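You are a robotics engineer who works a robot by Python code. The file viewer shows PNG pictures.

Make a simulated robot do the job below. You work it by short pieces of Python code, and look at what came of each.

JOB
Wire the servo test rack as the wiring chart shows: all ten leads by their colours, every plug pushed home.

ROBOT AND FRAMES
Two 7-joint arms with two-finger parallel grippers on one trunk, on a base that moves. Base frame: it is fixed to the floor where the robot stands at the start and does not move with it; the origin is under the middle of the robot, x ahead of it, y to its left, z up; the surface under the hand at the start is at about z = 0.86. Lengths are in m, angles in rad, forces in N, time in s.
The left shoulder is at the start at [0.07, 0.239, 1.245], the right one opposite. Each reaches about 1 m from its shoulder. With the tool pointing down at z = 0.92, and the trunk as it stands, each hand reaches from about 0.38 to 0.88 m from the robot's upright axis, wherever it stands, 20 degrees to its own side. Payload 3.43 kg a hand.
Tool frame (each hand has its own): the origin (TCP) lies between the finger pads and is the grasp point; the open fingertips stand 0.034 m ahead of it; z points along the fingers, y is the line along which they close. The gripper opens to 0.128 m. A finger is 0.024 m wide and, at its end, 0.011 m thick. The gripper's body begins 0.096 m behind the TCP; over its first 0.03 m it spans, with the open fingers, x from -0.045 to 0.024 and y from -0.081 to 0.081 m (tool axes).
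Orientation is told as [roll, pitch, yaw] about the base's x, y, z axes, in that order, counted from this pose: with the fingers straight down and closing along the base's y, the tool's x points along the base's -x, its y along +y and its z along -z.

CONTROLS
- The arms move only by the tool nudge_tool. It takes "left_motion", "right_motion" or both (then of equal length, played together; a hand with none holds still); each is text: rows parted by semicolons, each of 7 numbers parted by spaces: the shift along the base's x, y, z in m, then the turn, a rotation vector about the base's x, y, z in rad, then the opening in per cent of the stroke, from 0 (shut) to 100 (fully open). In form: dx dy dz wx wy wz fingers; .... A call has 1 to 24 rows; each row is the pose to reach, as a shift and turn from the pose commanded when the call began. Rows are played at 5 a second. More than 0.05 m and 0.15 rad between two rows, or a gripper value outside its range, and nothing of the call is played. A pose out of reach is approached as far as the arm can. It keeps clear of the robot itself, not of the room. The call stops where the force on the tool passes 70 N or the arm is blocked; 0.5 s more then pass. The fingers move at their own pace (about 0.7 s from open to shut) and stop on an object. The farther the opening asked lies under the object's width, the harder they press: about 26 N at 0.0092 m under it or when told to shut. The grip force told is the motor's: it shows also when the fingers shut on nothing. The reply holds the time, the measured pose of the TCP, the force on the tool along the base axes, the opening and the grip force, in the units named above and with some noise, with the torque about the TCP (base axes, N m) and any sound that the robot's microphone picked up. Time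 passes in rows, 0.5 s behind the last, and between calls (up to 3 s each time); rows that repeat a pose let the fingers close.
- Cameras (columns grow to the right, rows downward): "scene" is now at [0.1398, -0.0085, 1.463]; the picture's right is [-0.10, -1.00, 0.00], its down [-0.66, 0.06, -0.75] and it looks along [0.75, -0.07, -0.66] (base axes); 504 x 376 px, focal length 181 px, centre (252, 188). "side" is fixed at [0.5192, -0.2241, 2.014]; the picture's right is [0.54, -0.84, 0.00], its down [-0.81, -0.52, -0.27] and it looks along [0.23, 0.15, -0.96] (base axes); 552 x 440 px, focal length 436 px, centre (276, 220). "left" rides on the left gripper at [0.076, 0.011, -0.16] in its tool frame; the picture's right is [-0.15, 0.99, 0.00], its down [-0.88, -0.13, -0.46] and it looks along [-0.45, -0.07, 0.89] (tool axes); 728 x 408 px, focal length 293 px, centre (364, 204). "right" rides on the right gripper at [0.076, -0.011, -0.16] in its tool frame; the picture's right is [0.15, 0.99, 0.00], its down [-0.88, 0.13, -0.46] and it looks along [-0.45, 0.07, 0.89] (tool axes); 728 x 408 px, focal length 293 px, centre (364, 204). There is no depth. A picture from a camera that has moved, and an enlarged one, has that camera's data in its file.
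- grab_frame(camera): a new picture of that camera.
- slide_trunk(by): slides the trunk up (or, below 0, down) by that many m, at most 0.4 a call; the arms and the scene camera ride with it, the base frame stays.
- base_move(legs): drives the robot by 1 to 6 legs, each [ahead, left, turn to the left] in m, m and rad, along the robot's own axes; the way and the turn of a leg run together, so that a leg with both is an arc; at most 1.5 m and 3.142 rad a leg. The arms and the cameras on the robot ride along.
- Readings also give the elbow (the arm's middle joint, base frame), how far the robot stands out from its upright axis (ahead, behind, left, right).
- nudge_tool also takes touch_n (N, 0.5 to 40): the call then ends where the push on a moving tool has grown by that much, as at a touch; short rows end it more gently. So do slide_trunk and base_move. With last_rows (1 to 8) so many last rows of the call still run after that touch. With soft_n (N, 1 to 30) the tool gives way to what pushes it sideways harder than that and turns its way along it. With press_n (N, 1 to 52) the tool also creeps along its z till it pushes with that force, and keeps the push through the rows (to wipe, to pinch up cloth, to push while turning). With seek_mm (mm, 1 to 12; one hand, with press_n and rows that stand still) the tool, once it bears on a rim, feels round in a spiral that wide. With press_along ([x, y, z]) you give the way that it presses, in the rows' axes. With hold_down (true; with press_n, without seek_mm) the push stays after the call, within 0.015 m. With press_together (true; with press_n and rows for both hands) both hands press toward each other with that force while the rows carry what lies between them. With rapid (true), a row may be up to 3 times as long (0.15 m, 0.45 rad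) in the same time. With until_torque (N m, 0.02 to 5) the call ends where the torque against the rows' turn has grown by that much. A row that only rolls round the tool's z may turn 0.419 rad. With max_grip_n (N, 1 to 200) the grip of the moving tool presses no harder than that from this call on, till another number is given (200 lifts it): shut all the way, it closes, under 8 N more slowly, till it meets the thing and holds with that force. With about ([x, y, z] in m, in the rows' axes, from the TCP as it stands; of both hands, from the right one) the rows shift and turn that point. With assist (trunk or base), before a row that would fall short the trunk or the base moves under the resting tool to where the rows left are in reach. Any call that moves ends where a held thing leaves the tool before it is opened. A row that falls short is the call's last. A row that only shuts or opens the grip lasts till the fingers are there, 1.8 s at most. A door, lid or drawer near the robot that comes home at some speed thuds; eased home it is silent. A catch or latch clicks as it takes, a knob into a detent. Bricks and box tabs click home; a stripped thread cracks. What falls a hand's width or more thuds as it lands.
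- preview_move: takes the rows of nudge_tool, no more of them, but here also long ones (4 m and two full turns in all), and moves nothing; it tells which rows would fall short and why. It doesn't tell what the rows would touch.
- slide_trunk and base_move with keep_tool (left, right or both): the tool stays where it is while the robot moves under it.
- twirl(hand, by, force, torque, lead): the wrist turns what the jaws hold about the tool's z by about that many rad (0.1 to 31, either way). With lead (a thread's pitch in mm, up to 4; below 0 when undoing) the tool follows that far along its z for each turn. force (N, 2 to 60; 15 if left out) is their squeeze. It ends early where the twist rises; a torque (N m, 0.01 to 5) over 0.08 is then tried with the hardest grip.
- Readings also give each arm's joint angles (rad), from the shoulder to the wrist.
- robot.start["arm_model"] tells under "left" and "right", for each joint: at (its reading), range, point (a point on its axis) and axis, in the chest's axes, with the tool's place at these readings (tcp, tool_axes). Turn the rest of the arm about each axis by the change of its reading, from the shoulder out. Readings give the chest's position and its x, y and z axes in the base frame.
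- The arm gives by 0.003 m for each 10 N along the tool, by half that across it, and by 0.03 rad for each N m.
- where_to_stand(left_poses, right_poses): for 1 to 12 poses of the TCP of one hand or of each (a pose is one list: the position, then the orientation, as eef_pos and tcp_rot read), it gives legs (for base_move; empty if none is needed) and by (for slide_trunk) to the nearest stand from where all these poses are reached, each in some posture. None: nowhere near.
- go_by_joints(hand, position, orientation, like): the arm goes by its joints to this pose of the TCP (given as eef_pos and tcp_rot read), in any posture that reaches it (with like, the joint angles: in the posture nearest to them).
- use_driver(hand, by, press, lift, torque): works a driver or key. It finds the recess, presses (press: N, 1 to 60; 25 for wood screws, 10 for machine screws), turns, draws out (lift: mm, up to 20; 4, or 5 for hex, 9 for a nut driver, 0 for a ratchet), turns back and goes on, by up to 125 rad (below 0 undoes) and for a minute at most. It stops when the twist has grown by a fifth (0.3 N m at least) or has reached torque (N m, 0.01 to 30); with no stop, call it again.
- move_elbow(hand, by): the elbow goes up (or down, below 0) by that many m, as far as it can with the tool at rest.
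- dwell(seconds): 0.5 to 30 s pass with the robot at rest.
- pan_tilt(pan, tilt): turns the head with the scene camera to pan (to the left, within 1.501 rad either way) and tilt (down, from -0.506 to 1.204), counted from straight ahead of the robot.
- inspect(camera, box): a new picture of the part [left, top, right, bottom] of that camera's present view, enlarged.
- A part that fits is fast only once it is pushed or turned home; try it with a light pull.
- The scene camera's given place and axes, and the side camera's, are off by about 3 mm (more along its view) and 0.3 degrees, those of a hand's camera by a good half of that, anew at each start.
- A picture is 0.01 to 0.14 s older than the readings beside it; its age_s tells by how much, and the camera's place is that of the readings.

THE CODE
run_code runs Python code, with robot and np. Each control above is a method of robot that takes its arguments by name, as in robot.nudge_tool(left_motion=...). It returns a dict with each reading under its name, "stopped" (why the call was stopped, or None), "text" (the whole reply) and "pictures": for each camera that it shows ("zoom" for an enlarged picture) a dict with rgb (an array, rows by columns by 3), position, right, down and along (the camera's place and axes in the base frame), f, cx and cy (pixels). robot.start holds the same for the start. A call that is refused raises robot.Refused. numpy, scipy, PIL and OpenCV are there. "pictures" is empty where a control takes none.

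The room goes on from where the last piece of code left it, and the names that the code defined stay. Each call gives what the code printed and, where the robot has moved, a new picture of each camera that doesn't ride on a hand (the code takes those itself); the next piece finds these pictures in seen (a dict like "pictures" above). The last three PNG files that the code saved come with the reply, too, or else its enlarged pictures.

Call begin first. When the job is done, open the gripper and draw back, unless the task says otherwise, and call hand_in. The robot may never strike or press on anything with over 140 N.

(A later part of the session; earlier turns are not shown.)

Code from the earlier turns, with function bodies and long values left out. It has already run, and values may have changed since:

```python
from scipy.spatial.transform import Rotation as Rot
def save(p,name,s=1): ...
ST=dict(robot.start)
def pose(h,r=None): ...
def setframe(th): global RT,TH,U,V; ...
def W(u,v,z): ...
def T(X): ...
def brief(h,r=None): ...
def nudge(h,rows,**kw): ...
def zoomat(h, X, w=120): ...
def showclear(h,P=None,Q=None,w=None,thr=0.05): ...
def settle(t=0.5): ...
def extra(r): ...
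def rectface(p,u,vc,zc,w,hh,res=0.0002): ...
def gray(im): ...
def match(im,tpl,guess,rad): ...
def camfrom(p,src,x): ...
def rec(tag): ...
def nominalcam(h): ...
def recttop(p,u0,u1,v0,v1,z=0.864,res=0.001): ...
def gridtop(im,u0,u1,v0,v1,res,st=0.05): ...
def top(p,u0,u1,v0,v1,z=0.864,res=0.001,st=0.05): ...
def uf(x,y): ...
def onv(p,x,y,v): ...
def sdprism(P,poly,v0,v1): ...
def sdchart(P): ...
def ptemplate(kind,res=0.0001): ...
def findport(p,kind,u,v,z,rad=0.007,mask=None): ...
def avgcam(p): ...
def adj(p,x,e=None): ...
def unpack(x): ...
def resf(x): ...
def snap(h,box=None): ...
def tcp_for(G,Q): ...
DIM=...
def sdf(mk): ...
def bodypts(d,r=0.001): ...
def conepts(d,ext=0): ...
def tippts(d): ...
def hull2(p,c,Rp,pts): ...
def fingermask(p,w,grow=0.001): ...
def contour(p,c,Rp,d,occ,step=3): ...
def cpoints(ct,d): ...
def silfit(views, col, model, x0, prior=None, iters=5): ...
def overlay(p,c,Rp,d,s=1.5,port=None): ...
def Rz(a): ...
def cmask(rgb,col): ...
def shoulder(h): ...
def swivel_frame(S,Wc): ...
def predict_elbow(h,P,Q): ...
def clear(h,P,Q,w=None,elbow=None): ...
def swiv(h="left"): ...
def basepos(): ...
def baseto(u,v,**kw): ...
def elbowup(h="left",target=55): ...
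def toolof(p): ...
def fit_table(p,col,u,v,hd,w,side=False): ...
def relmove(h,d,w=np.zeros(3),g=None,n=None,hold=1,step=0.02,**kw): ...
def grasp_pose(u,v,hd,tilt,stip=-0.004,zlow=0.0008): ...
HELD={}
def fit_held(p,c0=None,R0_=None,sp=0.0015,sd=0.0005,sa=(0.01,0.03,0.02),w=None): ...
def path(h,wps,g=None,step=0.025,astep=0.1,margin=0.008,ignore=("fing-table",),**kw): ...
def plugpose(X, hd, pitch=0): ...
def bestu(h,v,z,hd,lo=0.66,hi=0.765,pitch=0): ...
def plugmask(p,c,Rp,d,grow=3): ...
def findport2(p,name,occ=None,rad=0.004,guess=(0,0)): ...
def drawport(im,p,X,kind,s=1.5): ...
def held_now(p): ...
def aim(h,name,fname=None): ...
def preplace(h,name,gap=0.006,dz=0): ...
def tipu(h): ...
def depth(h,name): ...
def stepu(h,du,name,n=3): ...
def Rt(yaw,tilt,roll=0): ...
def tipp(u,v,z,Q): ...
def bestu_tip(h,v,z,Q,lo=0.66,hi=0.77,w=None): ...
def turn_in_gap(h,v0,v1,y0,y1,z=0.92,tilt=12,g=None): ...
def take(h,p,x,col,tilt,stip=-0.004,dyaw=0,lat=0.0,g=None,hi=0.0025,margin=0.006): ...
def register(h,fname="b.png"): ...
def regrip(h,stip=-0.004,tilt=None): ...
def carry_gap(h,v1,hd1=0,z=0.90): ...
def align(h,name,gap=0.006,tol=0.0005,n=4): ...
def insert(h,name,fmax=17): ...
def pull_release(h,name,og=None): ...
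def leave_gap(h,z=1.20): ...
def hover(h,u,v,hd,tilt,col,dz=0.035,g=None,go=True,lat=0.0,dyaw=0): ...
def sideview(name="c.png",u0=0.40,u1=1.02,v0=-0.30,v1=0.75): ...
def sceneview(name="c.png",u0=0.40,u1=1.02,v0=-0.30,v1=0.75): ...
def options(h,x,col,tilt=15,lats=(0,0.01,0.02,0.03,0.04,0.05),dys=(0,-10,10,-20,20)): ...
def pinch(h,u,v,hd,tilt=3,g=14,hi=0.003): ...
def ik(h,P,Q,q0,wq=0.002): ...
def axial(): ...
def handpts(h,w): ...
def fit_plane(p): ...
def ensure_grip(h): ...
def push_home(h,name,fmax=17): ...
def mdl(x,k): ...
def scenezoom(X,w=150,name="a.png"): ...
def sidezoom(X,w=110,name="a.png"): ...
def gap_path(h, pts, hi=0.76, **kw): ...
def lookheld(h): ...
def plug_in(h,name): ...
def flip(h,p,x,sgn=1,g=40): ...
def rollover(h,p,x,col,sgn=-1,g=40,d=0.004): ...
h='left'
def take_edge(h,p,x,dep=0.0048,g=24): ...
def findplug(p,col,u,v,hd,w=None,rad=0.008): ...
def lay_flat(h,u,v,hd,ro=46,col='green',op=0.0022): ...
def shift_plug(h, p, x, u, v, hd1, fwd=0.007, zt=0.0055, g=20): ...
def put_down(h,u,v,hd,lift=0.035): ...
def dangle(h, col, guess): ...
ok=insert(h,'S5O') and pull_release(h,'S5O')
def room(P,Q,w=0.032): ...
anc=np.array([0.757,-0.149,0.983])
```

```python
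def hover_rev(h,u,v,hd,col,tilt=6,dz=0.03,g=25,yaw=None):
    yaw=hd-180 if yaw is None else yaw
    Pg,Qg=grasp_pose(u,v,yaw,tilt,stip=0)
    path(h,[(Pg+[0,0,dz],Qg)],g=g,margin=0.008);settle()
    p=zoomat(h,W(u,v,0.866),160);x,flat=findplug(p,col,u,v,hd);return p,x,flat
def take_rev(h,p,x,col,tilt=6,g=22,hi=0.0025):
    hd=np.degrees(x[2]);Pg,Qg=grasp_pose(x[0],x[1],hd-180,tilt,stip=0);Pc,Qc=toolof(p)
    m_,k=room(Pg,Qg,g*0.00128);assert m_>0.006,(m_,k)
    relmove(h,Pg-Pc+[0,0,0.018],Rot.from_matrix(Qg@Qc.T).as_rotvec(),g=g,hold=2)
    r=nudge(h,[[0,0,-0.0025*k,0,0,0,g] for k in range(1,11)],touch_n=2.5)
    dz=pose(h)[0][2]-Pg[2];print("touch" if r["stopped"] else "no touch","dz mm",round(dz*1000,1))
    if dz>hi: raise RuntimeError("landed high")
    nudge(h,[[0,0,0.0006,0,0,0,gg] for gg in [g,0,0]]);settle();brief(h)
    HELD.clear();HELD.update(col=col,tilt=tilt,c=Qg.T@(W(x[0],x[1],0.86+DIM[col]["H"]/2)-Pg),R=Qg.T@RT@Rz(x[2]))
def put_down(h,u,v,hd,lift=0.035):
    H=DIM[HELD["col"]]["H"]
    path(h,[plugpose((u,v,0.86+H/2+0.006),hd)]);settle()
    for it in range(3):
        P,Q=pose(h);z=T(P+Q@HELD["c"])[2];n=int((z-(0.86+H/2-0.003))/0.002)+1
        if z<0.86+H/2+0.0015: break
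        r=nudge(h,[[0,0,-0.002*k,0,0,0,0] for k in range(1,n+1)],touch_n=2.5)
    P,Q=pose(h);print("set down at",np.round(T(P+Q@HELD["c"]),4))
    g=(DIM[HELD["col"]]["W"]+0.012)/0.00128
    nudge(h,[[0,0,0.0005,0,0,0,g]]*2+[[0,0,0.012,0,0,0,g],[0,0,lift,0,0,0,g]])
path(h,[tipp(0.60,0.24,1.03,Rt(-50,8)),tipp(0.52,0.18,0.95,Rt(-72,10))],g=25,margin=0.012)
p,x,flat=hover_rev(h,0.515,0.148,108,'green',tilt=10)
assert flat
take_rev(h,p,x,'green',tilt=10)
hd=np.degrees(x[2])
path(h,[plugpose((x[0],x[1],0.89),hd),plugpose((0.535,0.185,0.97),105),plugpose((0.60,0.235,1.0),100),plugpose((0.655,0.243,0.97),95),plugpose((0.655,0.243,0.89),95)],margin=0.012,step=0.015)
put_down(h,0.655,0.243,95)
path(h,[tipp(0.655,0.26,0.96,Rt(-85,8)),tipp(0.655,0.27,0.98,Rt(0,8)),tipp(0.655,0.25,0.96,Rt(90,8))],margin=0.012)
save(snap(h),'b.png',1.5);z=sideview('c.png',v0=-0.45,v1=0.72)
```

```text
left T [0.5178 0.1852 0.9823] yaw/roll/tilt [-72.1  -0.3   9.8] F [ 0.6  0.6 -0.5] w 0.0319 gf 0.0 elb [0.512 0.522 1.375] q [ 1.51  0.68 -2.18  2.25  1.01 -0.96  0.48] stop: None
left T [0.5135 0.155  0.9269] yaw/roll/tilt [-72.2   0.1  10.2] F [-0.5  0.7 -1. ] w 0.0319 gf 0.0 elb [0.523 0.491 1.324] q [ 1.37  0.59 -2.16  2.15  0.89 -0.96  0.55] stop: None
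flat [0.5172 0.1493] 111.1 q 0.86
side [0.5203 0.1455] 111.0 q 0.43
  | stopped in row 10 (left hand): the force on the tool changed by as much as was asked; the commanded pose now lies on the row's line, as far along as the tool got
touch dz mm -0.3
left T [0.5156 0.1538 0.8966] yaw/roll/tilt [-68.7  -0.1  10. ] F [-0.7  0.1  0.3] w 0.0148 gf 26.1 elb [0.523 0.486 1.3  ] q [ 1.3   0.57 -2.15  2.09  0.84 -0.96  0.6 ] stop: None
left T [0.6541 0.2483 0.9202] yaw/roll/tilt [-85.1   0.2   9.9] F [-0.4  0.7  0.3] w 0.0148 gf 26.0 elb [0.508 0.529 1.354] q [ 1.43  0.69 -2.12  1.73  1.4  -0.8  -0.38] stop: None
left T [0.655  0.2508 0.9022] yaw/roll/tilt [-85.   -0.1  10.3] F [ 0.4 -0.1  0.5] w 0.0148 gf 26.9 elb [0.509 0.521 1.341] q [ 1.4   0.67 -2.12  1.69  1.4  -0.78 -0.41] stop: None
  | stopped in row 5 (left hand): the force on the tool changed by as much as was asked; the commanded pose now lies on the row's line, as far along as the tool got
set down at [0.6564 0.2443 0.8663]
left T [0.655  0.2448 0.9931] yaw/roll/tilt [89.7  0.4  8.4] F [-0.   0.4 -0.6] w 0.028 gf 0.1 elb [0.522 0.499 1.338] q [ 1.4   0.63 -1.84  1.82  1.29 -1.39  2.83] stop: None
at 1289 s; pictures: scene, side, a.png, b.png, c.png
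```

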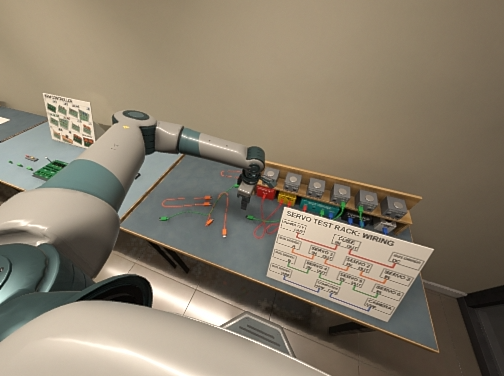

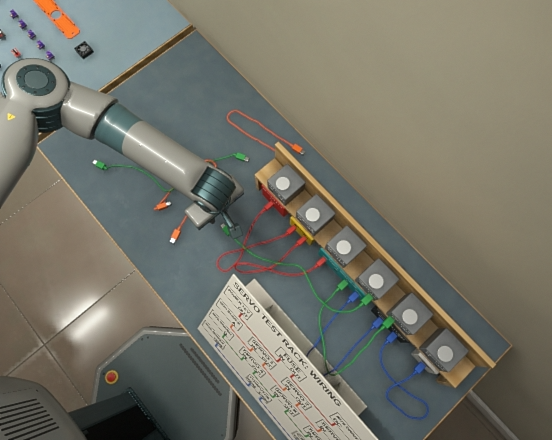

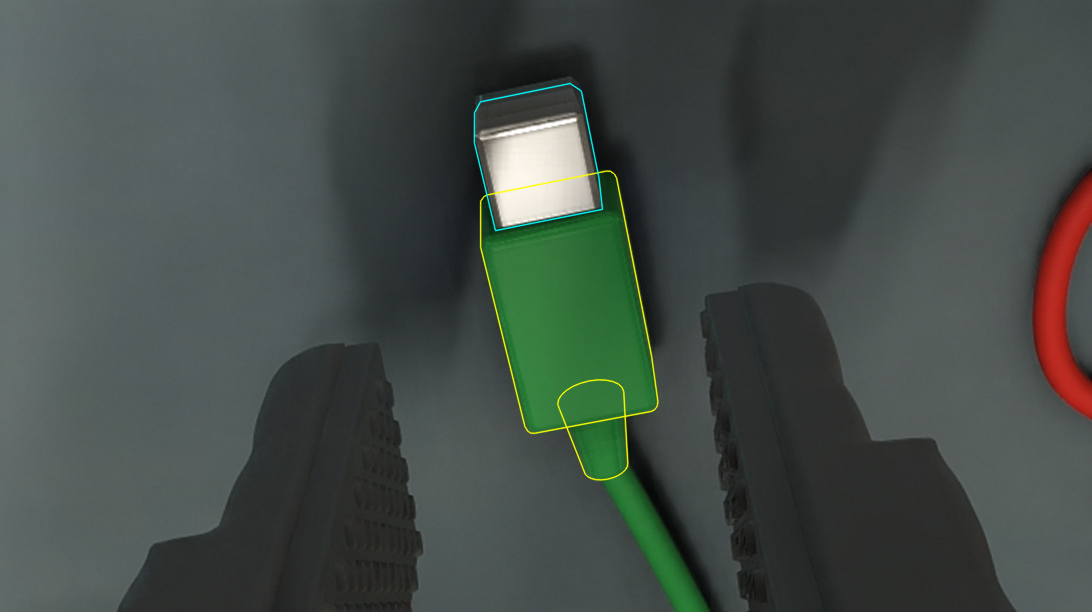

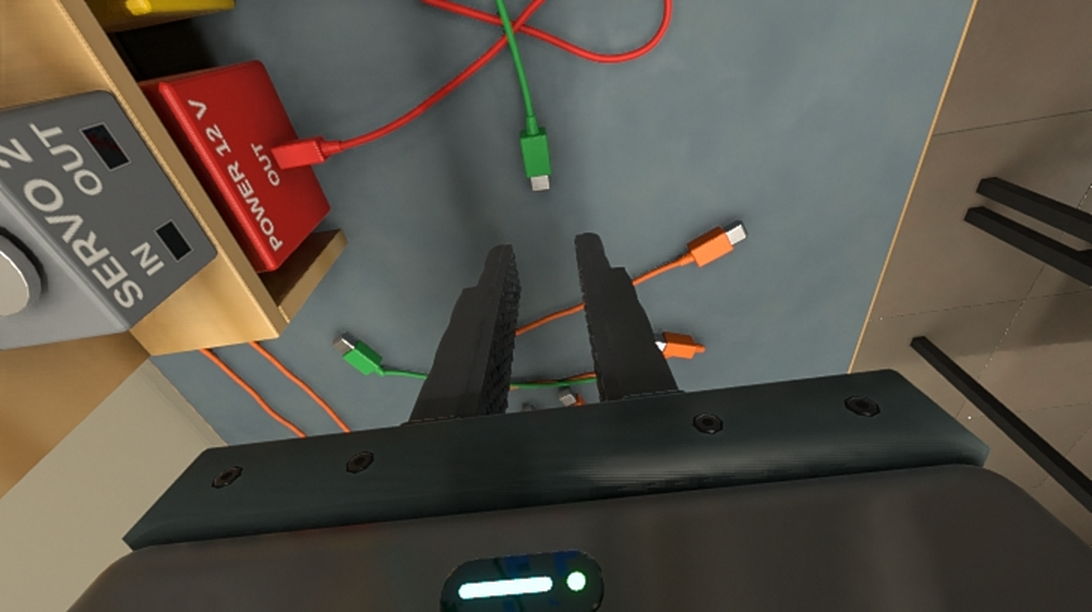

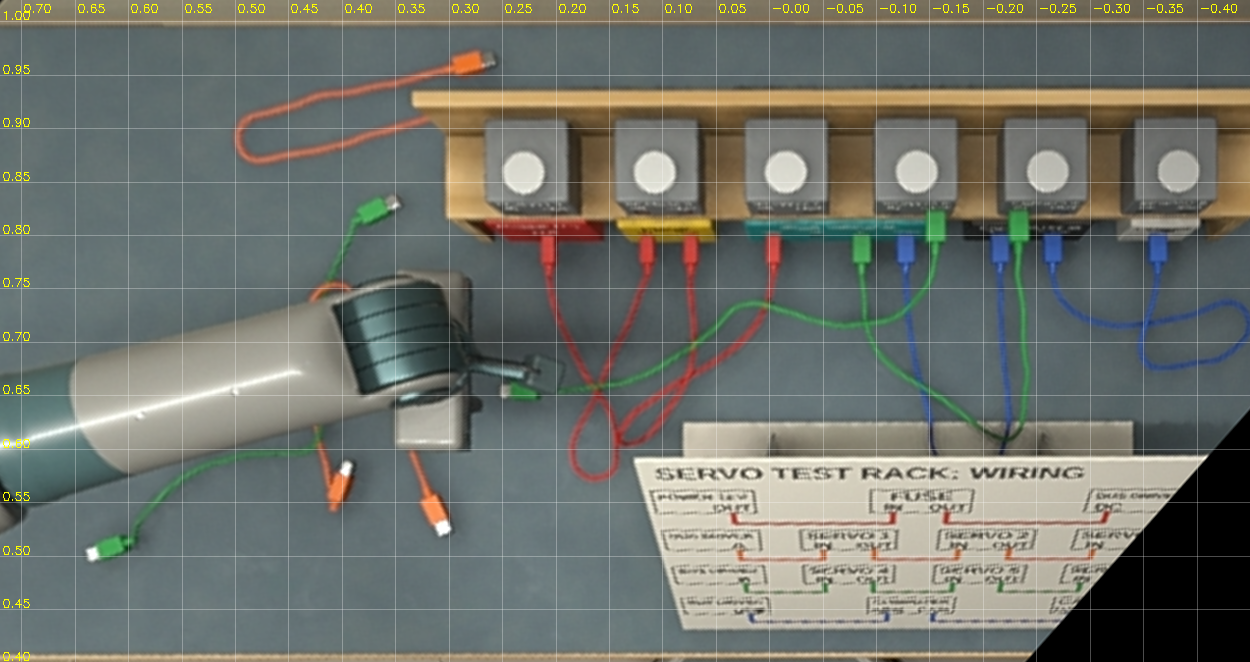

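```python
baseto(0.10,-0.10,keep_tool='left');brief(h)
Pg,Qg=grasp_pose(0.653,0.228,88,8);print(room(Pg,Qg))
path(h,[(Pg+[0,0,0.035],Qg)],g=25,margin=0.008);settle()
p=zoomat(h,W(0.653,0.228,0.866),160);x,flat=findplug(p,'green',0.653,0.228,88)
```

```text
base (array([ 0.0973, -0.0984]), np.float64(0.0025260340591210517)) None
left T [0.6541 0.2465 0.9927] yaw/roll/tilt [89.8  0.4  8.3] F [-0.4  0.8 -0.5] w 0.028 gf 0.1 elb [0.456 0.454 1.357] q [ 1.42  0.89 -1.87  1.83  1.28 -1.32  2.58] stop: None
(0.053, 'cam-chart')
left T [0.6534 0.2193 0.9327] yaw/roll/tilt [88.2 -0.1  8. ] F [-1.  -0.1  0.8] w 0.0321 gf 0.0 elb [0.471 0.43  1.32 ] q [ 1.3   0.82 -1.87  1.77  1.19 -1.25  2.62] stop: None
flat [0.656  0.2245] 89.0 q 0.88
side [0.6572 0.2226] 88.4 q 0.43
at 1294 s; pictures: scene, side, a.png
```

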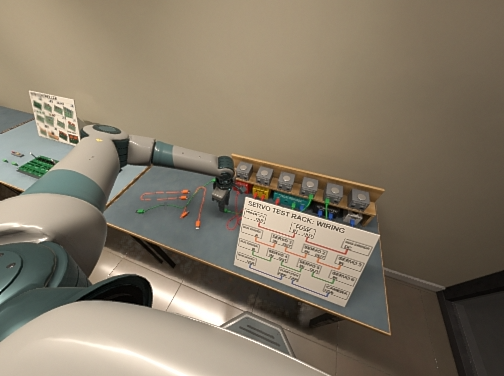

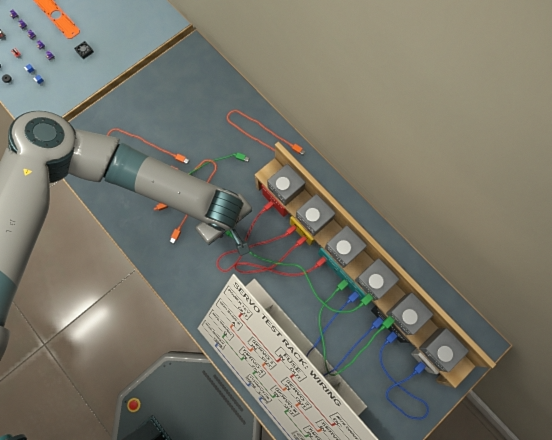

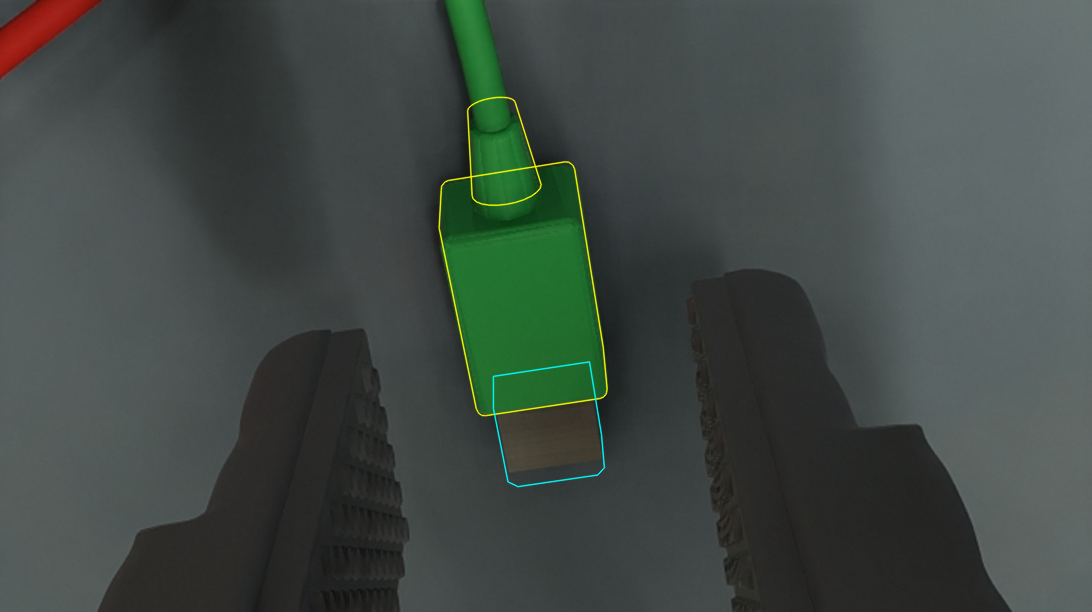

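```python
def take_level(h,p,x,col,tilt=8,g=22,up=0.005):
    hd=np.degrees(x[2]);Pg,Qg=grasp_pose(x[0],x[1],hd,tilt);Pc,Qc=toolof(p)
    m_,k=room(Pg,Qg,g*0.00128);assert m_>0.006,(m_,k)
    relmove(h,Pg-Pc+[0,0,0.018],Rot.from_matrix(Qg@Qc.T).as_rotvec(),g=g,hold=2)
    r=nudge(h,[[0,0,-(0.018-up)*k/5,0,0,0,g] for k in range(1,6)],touch_n=3);settle()
    print("at",round((pose(h)[0][2]-Pg[2])*1000,1),r["stopped"])
    try:
        nudge(h,[[0,0,0,0,0,0,0]]*8,max_grip_n=2.5);brief(h)
        for i in range(10):
            r=nudge(h,[[0,0,-0.0015,0,0,0,0]]*2);dz=pose(h)[0][2]-Pg[2];F=ST[h+"_wrist_force"][2];print("  dz",round(dz*1000,1),"F",F)
            if dz<0 or F>10: break
    finally:
        nudge(h,[[0,0,0,0,0,0,0]]*4,max_grip_n=200)
    settle();brief(h)
    HELD.clear();HELD.update(col=col,tilt=tilt,c=Qg.T@(W(x[0],x[1],0.86+DIM[col]["H"]/2)-Pg),R=Qg.T@RT@Rz(np.radians(hd)))
    relmove(h,[0,0,0.006]);settle()
    return register(h)
take_level(h,p,x,'green');print(axial())
```

```text
at 5.1 None
left T [0.6554 0.2157 0.9013] yaw/roll/tilt [88.8  0.1  8.3] F [0.6 0.5 0.3] w 0.0158 gf 3.3 elb [0.474 0.417 1.306] q [ 1.26  0.78 -1.89  1.7   1.17 -1.2   2.62] stop: None
  dz 4.8 F 3.1
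  dz 3.5 F 2.2
  dz 2.0 F 4.0
  dz 1.2 F 3.8
  dz -0.7 F 4.3
left T [0.6561 0.2151 0.8952] yaw/roll/tilt [88.7  0.2  8.2] F [-1.1 -0.9  4.3] w 0.0149 gf 26.0 elb [0.476 0.418 1.302] q [ 1.25  0.77 -1.89  1.68  1.16 -1.2   2.62] stop: None
along its axis mm [-0.99  0.13] q 0.95
in hand: shift mm (plug axes) [ 0.   0.3 -0. ] turn deg [-0.   0.1  0.3] q 1.0
0.0030117811664300688
at 1305 s; pictures: scene, side, b.png
```

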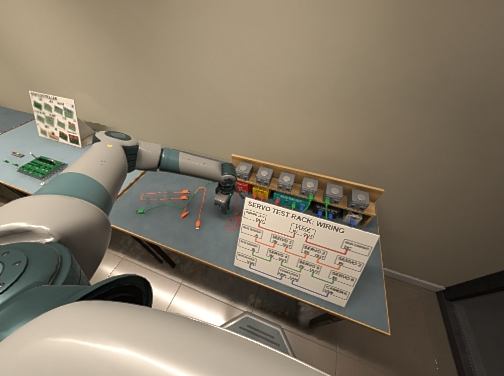

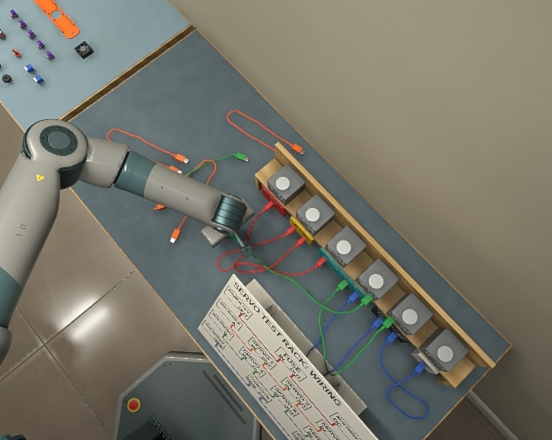

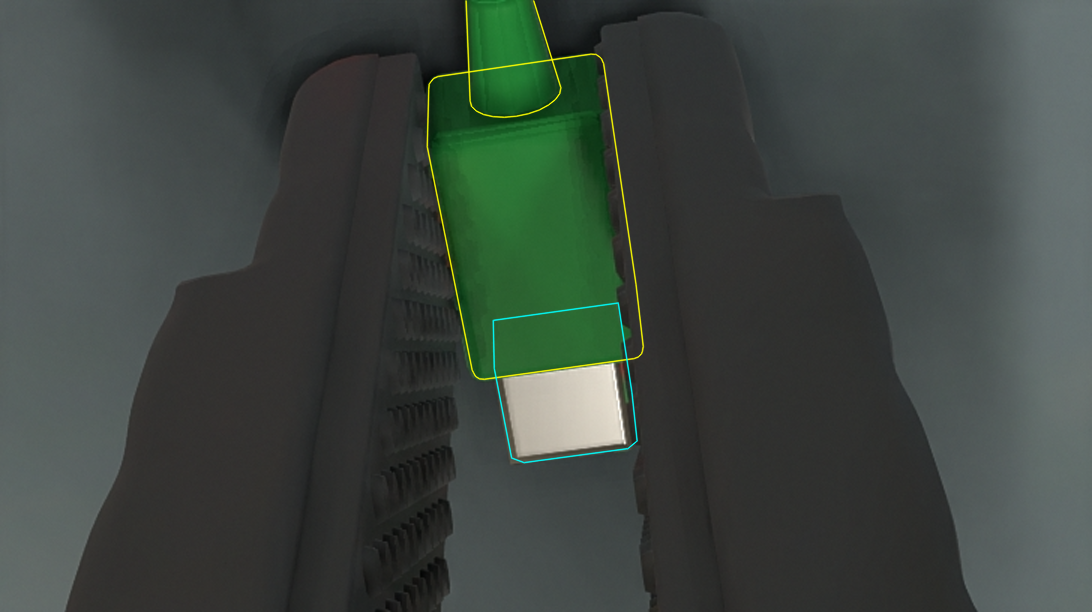

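```python
path(h,[plugpose((0.66,0.215,0.93),89),plugpose((0.68,0.19,1.06),60),plugpose((0.69,0.10,1.18),20),plugpose((0.69,-0.02,1.24),0)],margin=0.012,step=0.018)
baseto(0.11,-0.25,keep_tool='left');elbowup()
path(h,[plugpose((0.69,-0.18,1.27),0),plugpose((0.70,-0.33,1.21),0)],margin=0.012,step=0.018)
baseto(0.11,-0.36,keep_tool='left');elbowup()
path(h,[plugpose((0.735,-0.335,1.08),0),plugpose((0.745,-0.3234,0.99),0)],margin=0.012,step=0.012)
path(h,[preplace(h,'S6I',0.009)]);showclear(h,thr=0.04)
e=align(h,'S6I',gap=0.008,tol=0.0007)
save(snap(h),'c.png',1.5)
```

```text
left T [ 0.6824 -0.0204  1.2696] yaw/roll/tilt [ 0.3 -0.2  7.6] F [0.7 0.3 1. ] w 0.0149 gf 25.8 elb [0.553 0.308 1.502] q [ 1.81  0.48 -1.64  1.87  1.65 -1.52  1.39] stop: None
base (array([ 0.11  , -0.2494]), np.float64(-0.0014739659408789518)) None
swivel 53.8 [ 2.33  0.64 -2.38  1.99  1.91 -1.03  1.06]
left T [ 0.6925 -0.3297  1.24  ] yaw/roll/tilt [ 0.3 -0.1  8. ] F [0.1 0.8 0.2] w 0.0149 gf 27.0 elb [ 0.568 -0.027  1.603] q [ 2.05  0.04 -2.04  1.64  1.92 -1.12  1.44] stop: None
base (array([ 0.1102, -0.3595]), np.float64(-0.0014739659408789518)) None
swivel 55.5 [ 2.1   0.27 -2.1   1.83  1.86 -1.08  1.4 ]
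left T [ 0.7389 -0.3236  1.0207] yaw/roll/tilt [-0.3 -0.2  7.9] F [-0.1 -0.  -0.5] w 0.0149 gf 26.7 elb [ 0.6   -0.054  1.439] q [ 1.69  0.22 -2.18  1.62  1.51 -0.96  1.42] stop: None
left T [ 0.7518 -0.3229  1.0124] yaw/roll/tilt [0.1 0.1 8.2] F [ 0.5 -0.5 -0.7] w 0.0149 gf 25.9 elb [ 0.607 -0.057  1.432] q [ 1.66  0.21 -2.18  1.56  1.51 -0.96  1.39] stop: None
  clear: {'fing-rack': 0.024}
in hand: shift mm (plug axes) [0.09 0.31 0.04] turn deg [-0.   0.   0.3] q 1.0
S6I port-tip mm [10.54  0.23 -1.47] seen vs map [ 0. -1.] score 45 yaw/pitch/roll [ 0.2 -0.3  0.2]
in hand: shift mm (plug axes) [0.08 0.32 0.06] turn deg [-0.  -0.1  0.4] q 0.99
S6I port-tip mm [ 5.98 -0.22  1.76] seen vs map [0.2 2. ] score 40 yaw/pitch/roll [ 0.2 -0.5  0.2]
in hand: shift mm (plug axes) [0.07 0.23 0.06] turn deg [-0.  -0.2  0.1] q 0.99
S6I port-tip mm [ 8.81 -0.39 -0.85] seen vs map [ 0.5 -0.6] score 40 yaw/pitch/roll [-0.  -0.5  0.2]
at 1335 s; pictures: scene, side, a.png, c.png
```

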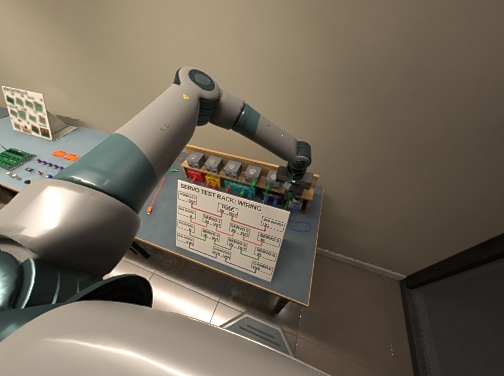

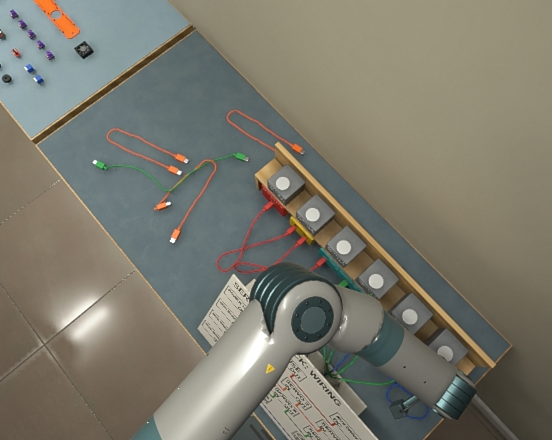

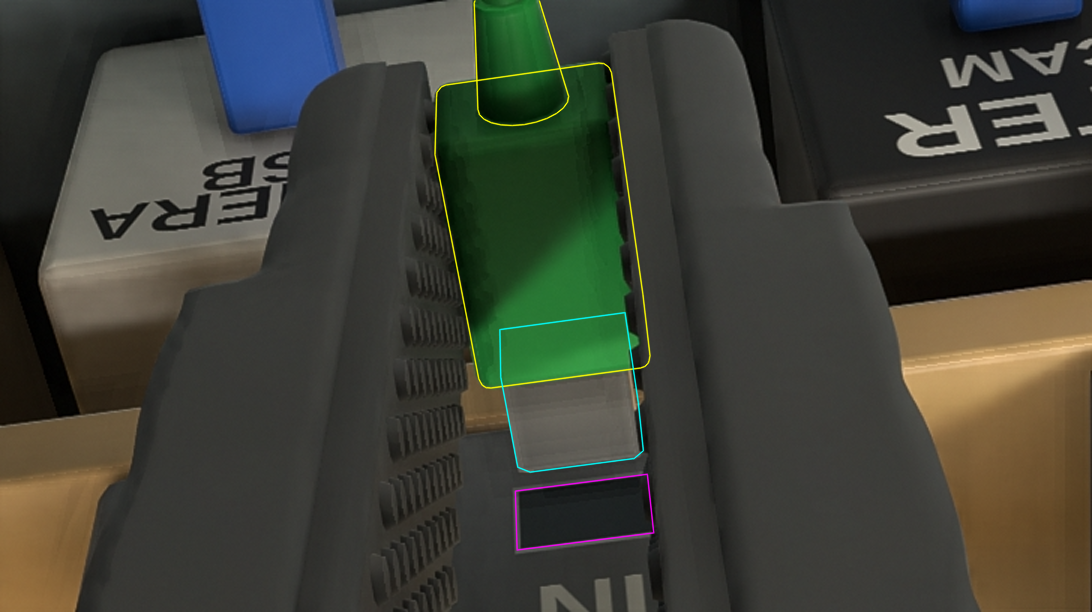

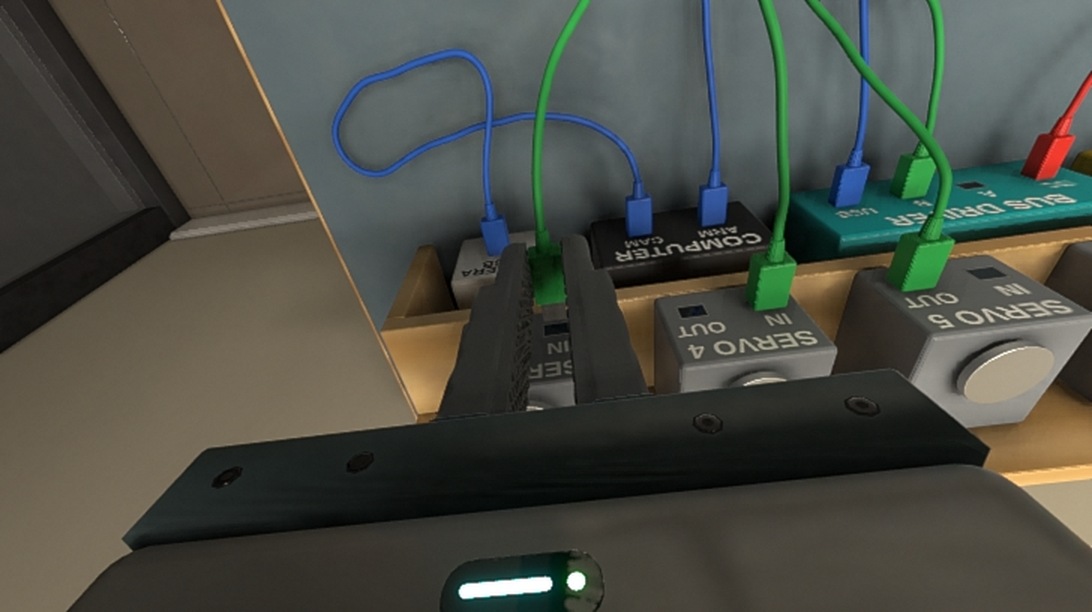

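```python
ok=insert(h,'S6I') and pull_release(h,'S6I');print(ok)
if ok:
    path(h,[tipp(0.745,-0.3234,1.06,Rt(0,8)),tipp(0.73,-0.28,1.14,Rt(0,5)),tipp(0.73,-0.2,1.15,Rt(0,0))],margin=0.012);settle()
    save(snap(h),'a.png',1.5)
    baseto(0.10,-0.15,keep_tool='left')
    path(h,[tipp(0.72,0.15,1.12,Rt(0,8))],margin=0.012)
    baseto(0.09,0.0,keep_tool='left')
    path(h,[tipp(0.66,0.40,1.02,Rt(0,8))],margin=0.012)
    z=sideview('c.png',v0=-0.45,v1=0.72)
```

```text
first stop: depth 4.0 F [-3.1  0.1  0.2]
  du 0.0015 depth 6.1 F [-4.6  0.1  0.6]
  du 0.0015 depth 6.4 F [-6.1 -1.1  0.3]
  du 0.0015 depth 6.1 F [-6.8 -0.9  0.4]
  du 0.0015 depth 7.5 F [-9.2 -0.3  0. ]
  du 0.0015 depth 8.7 F [-10.6   0.1   1.5]
  | heard: snap
  du 0.0015 depth 11.4 F [-8.7 -0.3  0.2]
  du 0.0012 depth 12.5 F [-10.7  -0.1  -0.8]
  du -0.003 depth 12.4 F [-2.8  0.7  0.7]
  du -0.0012 depth 12.4 F [ 0.1  0.7 -0.8]
  du -0.0012 depth 12.5 F [ 3.9 -0.4 -3.4]
  du 0.001 depth 12.4 F [ 3.1  1.3 -2.4]
pull test 12.5 12.5 True
True
left T [ 0.7305 -0.202   1.1838] yaw/roll/tilt [-0.3 -0.3  0.3] F [0.1 0.7 0. ] w 0.0228 gf 0.0 elb [0.548 0.067 1.527] q [ 1.92  0.53 -2.06  1.73  1.83 -1.22  1.08] stop: None
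base (array([ 0.0977, -0.1486]), np.float64(-0.00047396594087895094)) None
left T [0.7147 0.1503 1.1534] yaw/roll/tilt [-0.3  0.   8.2] F [ 0.1 -0.6  1.2] w 0.0228 gf 0.1 elb [0.465 0.383 1.509] q [ 1.95  0.82 -2.18  1.87  1.6  -1.11  0.98] stop: None
base (array([ 0.0887, -0.0028]), np.float64(-0.00047396594087895094)) None
left T [0.6545 0.4002 1.0533] yaw/roll/tilt [0.2 0.  8. ] F [-0.4 -0.  -0.2] w 0.0228 gf 0.1 elb [0.39  0.602 1.438] q [ 1.75  1.07 -2.17  1.91  1.38 -1.03  0.89] stop: None
at 1367 s; pictures: scene, side, b.png, a.png, c.png
```

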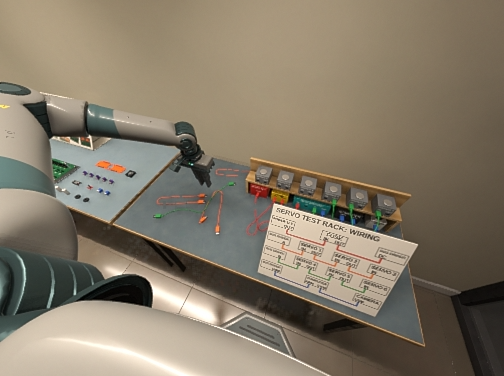

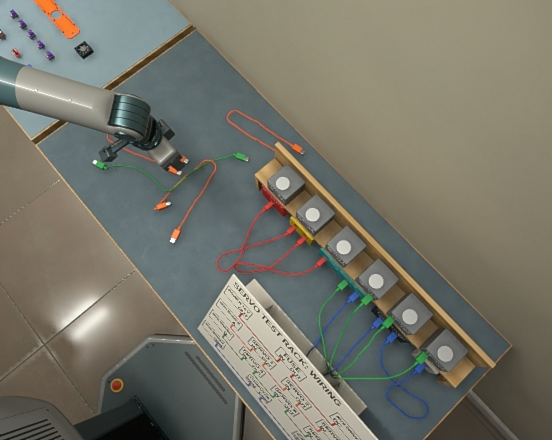

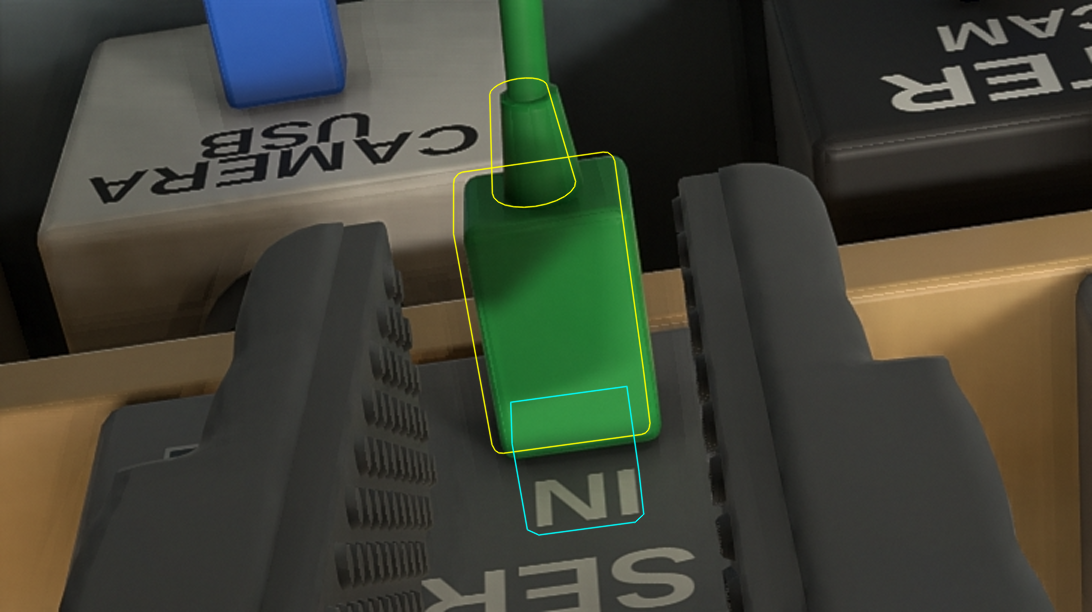

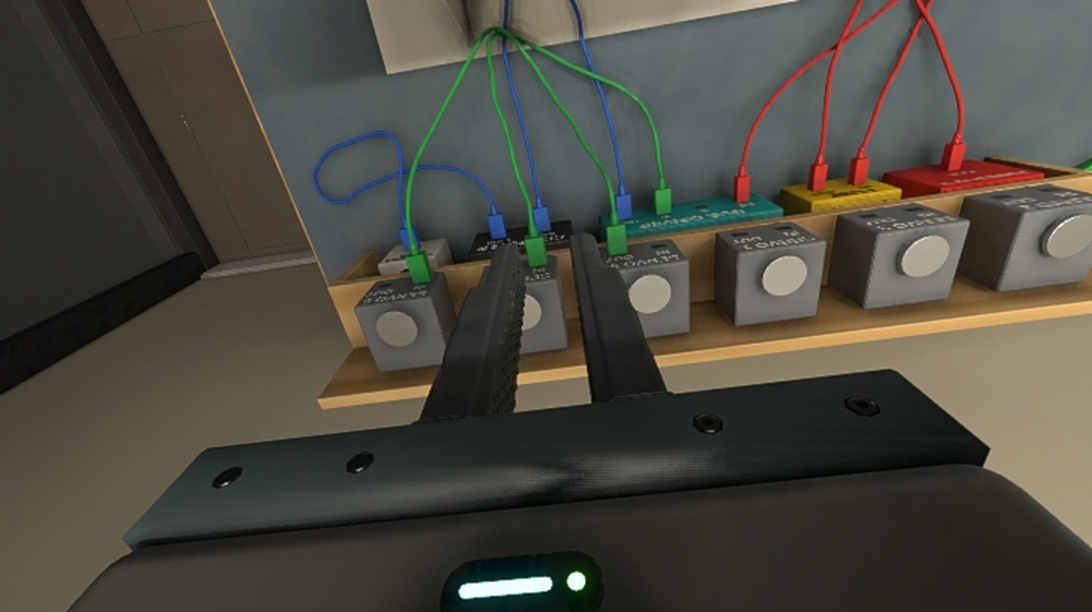

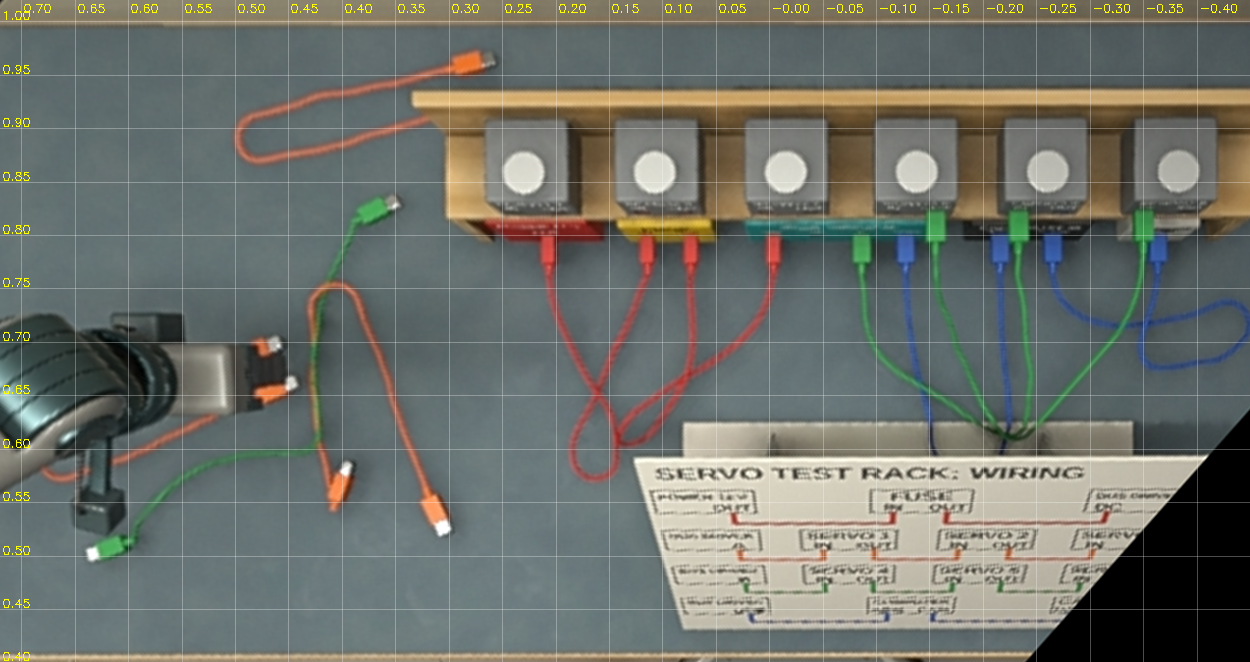

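```python
baseto(0.06,0.10,keep_tool='left')
path(h,[tipp(0.53,0.58,0.97,Rt(95,8))],g=25,margin=0.012)
Pg,Qg=grasp_pose(0.508,0.605,103,8);path(h,[(Pg+[0,0,0.035],Qg)],g=25,margin=0.008);settle()
p=zoomat(h,W(0.508,0.605,0.866),160);x,flat=findplug(p,'green',0.508,0.605,103);print(flat)
```

```text
base (array([0.0614, 0.1032]), np.float64(0.0045260340591210535)) None
left T [0.5309 0.5754 1.0033] yaw/roll/tilt [94.9 -0.3  8.2] F [-0.8  0.1  0. ] w 0.0316 gf 0.0 elb [0.305 0.733 1.398] q [ 1.6   1.23 -2.11  2.    1.25 -1.21  2.52] stop: None
left T [0.5095 0.5969 0.9313] yaw/roll/tilt [102.8   0.    7.9] F [-0.3 -0.7  0.2] w 0.0316 gf 0.0 elb [0.305 0.734 1.367] q [ 1.44  1.22 -2.12  1.9   1.18 -1.07  2.64] stop: None
flat [0.5103 0.6078] 109.5 q 0.9
side [0.5106 0.6061] 116.9 q 0.31
True
at 1377 s; pictures: scene, side, a.png
```

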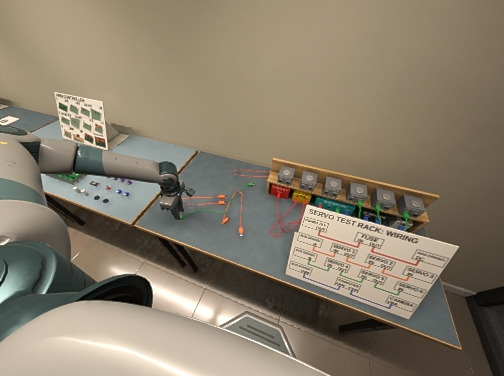

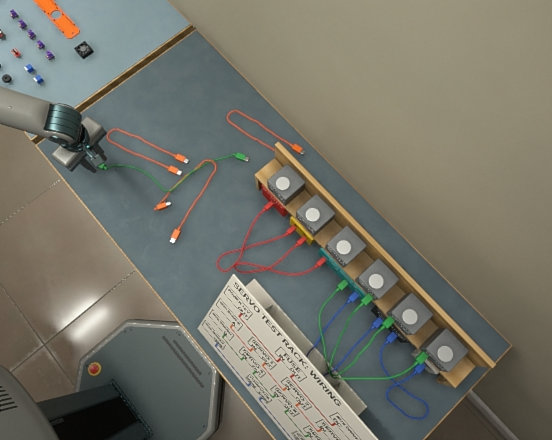

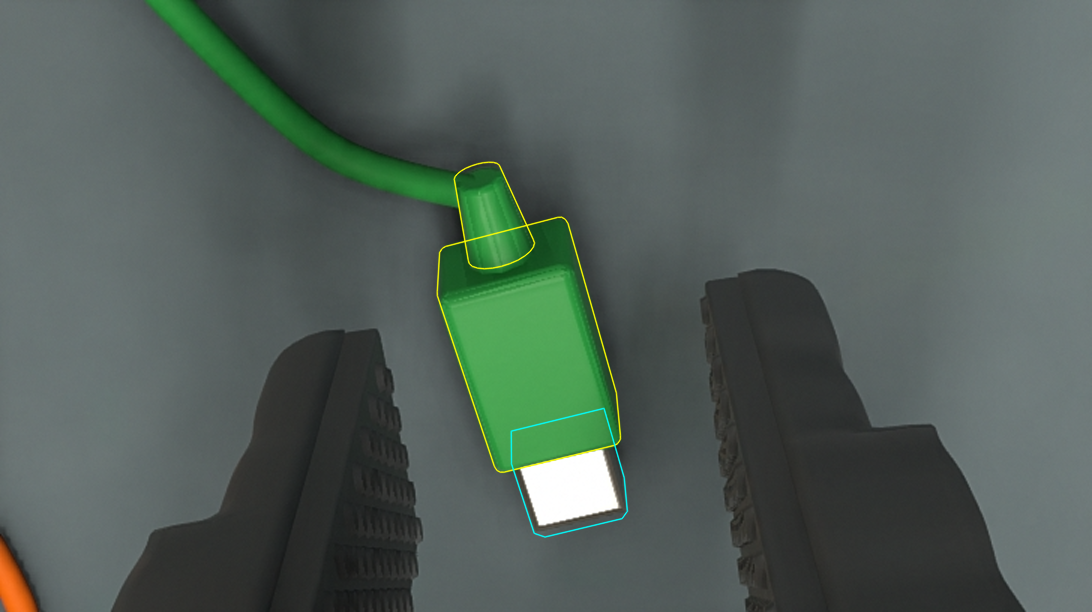

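```python
take_level(h,p,x,'green');print(axial())
hd=np.degrees(x[2])
path(h,[plugpose((0.505,0.59,0.91),hd),plugpose((0.47,0.47,0.96),95),plugpose((0.45,0.36,0.96),85),plugpose((0.42,0.32,0.99),80)],margin=0.012,step=0.015)
baseto(0.0,0.06,keep_tool='left');elbowup()
path(h,[plugpose((0.36,0.32,1.0),80),plugpose((0.32,0.32,1.0),80)],margin=0.012,step=0.008);settle()
sidezoom((0.68,0.38,0.87),150,'a.png');z=sideview('c.png',u0=0.25,v0=0.0,v1=0.75)
```

```text
at 5.3 None
left T [0.514  0.599  0.9019] yaw/roll/tilt [110.1   0.2   8. ] F [-0.5 -0.7  0.9] w 0.0157 gf 2.1 elb [0.318 0.725 1.354] q [ 1.37  1.18 -2.11  1.81  1.2  -1.03  2.73] stop: None
  dz 5.2 F 1.8
  dz 3.8 F 2.9
  dz 1.2 F 1.8
  dz -0.2 F 3.3
left T [0.5138 0.6001 0.8958] yaw/roll/tilt [110.1   0.2   8.1] F [0.9 1.1 3.1] w 0.0147 gf 25.5 elb [0.32  0.726 1.346] q [ 1.35  1.17 -2.1   1.8   1.19 -1.02  2.73] stop: None
along its axis mm [-1.37  0.07] q 0.87
in hand: shift mm (plug axes) [ 0.06  0.19 -0.04] turn deg [-0.   0.9  0.1] q 0.94
0.0026266668662727963
left T [0.4188 0.3103 1.0201] yaw/roll/tilt [80.1 -0.1  8.4] F [ 1.   0.7 -0.4] w 0.0147 gf 25.5 elb [0.401 0.614 1.211] q [ 0.92  0.76 -1.41  2.47  1.02 -1.88  3.02] stop: None
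base (array([0.0032, 0.0583]), np.float64(0.0015260340591210508)) None
  | left hand out of reach, approached as far as the arm can: row 1
  | left hand out of reach, approached as far as the arm can: row 1
swivel 70.0 [ 1.57  0.8  -2.12  2.33  1.15 -1.33  3.01]
  | left hand out of reach, approached as far as the arm can: row 10 (row 10: joint 4, 7 at its end (1 is at the shoulder); short by 0.009 m and 0.0 rad)
left T [0.3506 0.3138 1.0291] yaw/roll/tilt [80.   0.3  8. ] F [ 0.4 -0.5 -0.9] w 0.0147 gf 25.8 elb [0.33  0.619 1.289] q [ 1.12  0.91 -1.64  2.51  1.05 -1.69  3.01] stop: None
at 1402 s; pictures: scene, side, b.png, a.png, c.png
```

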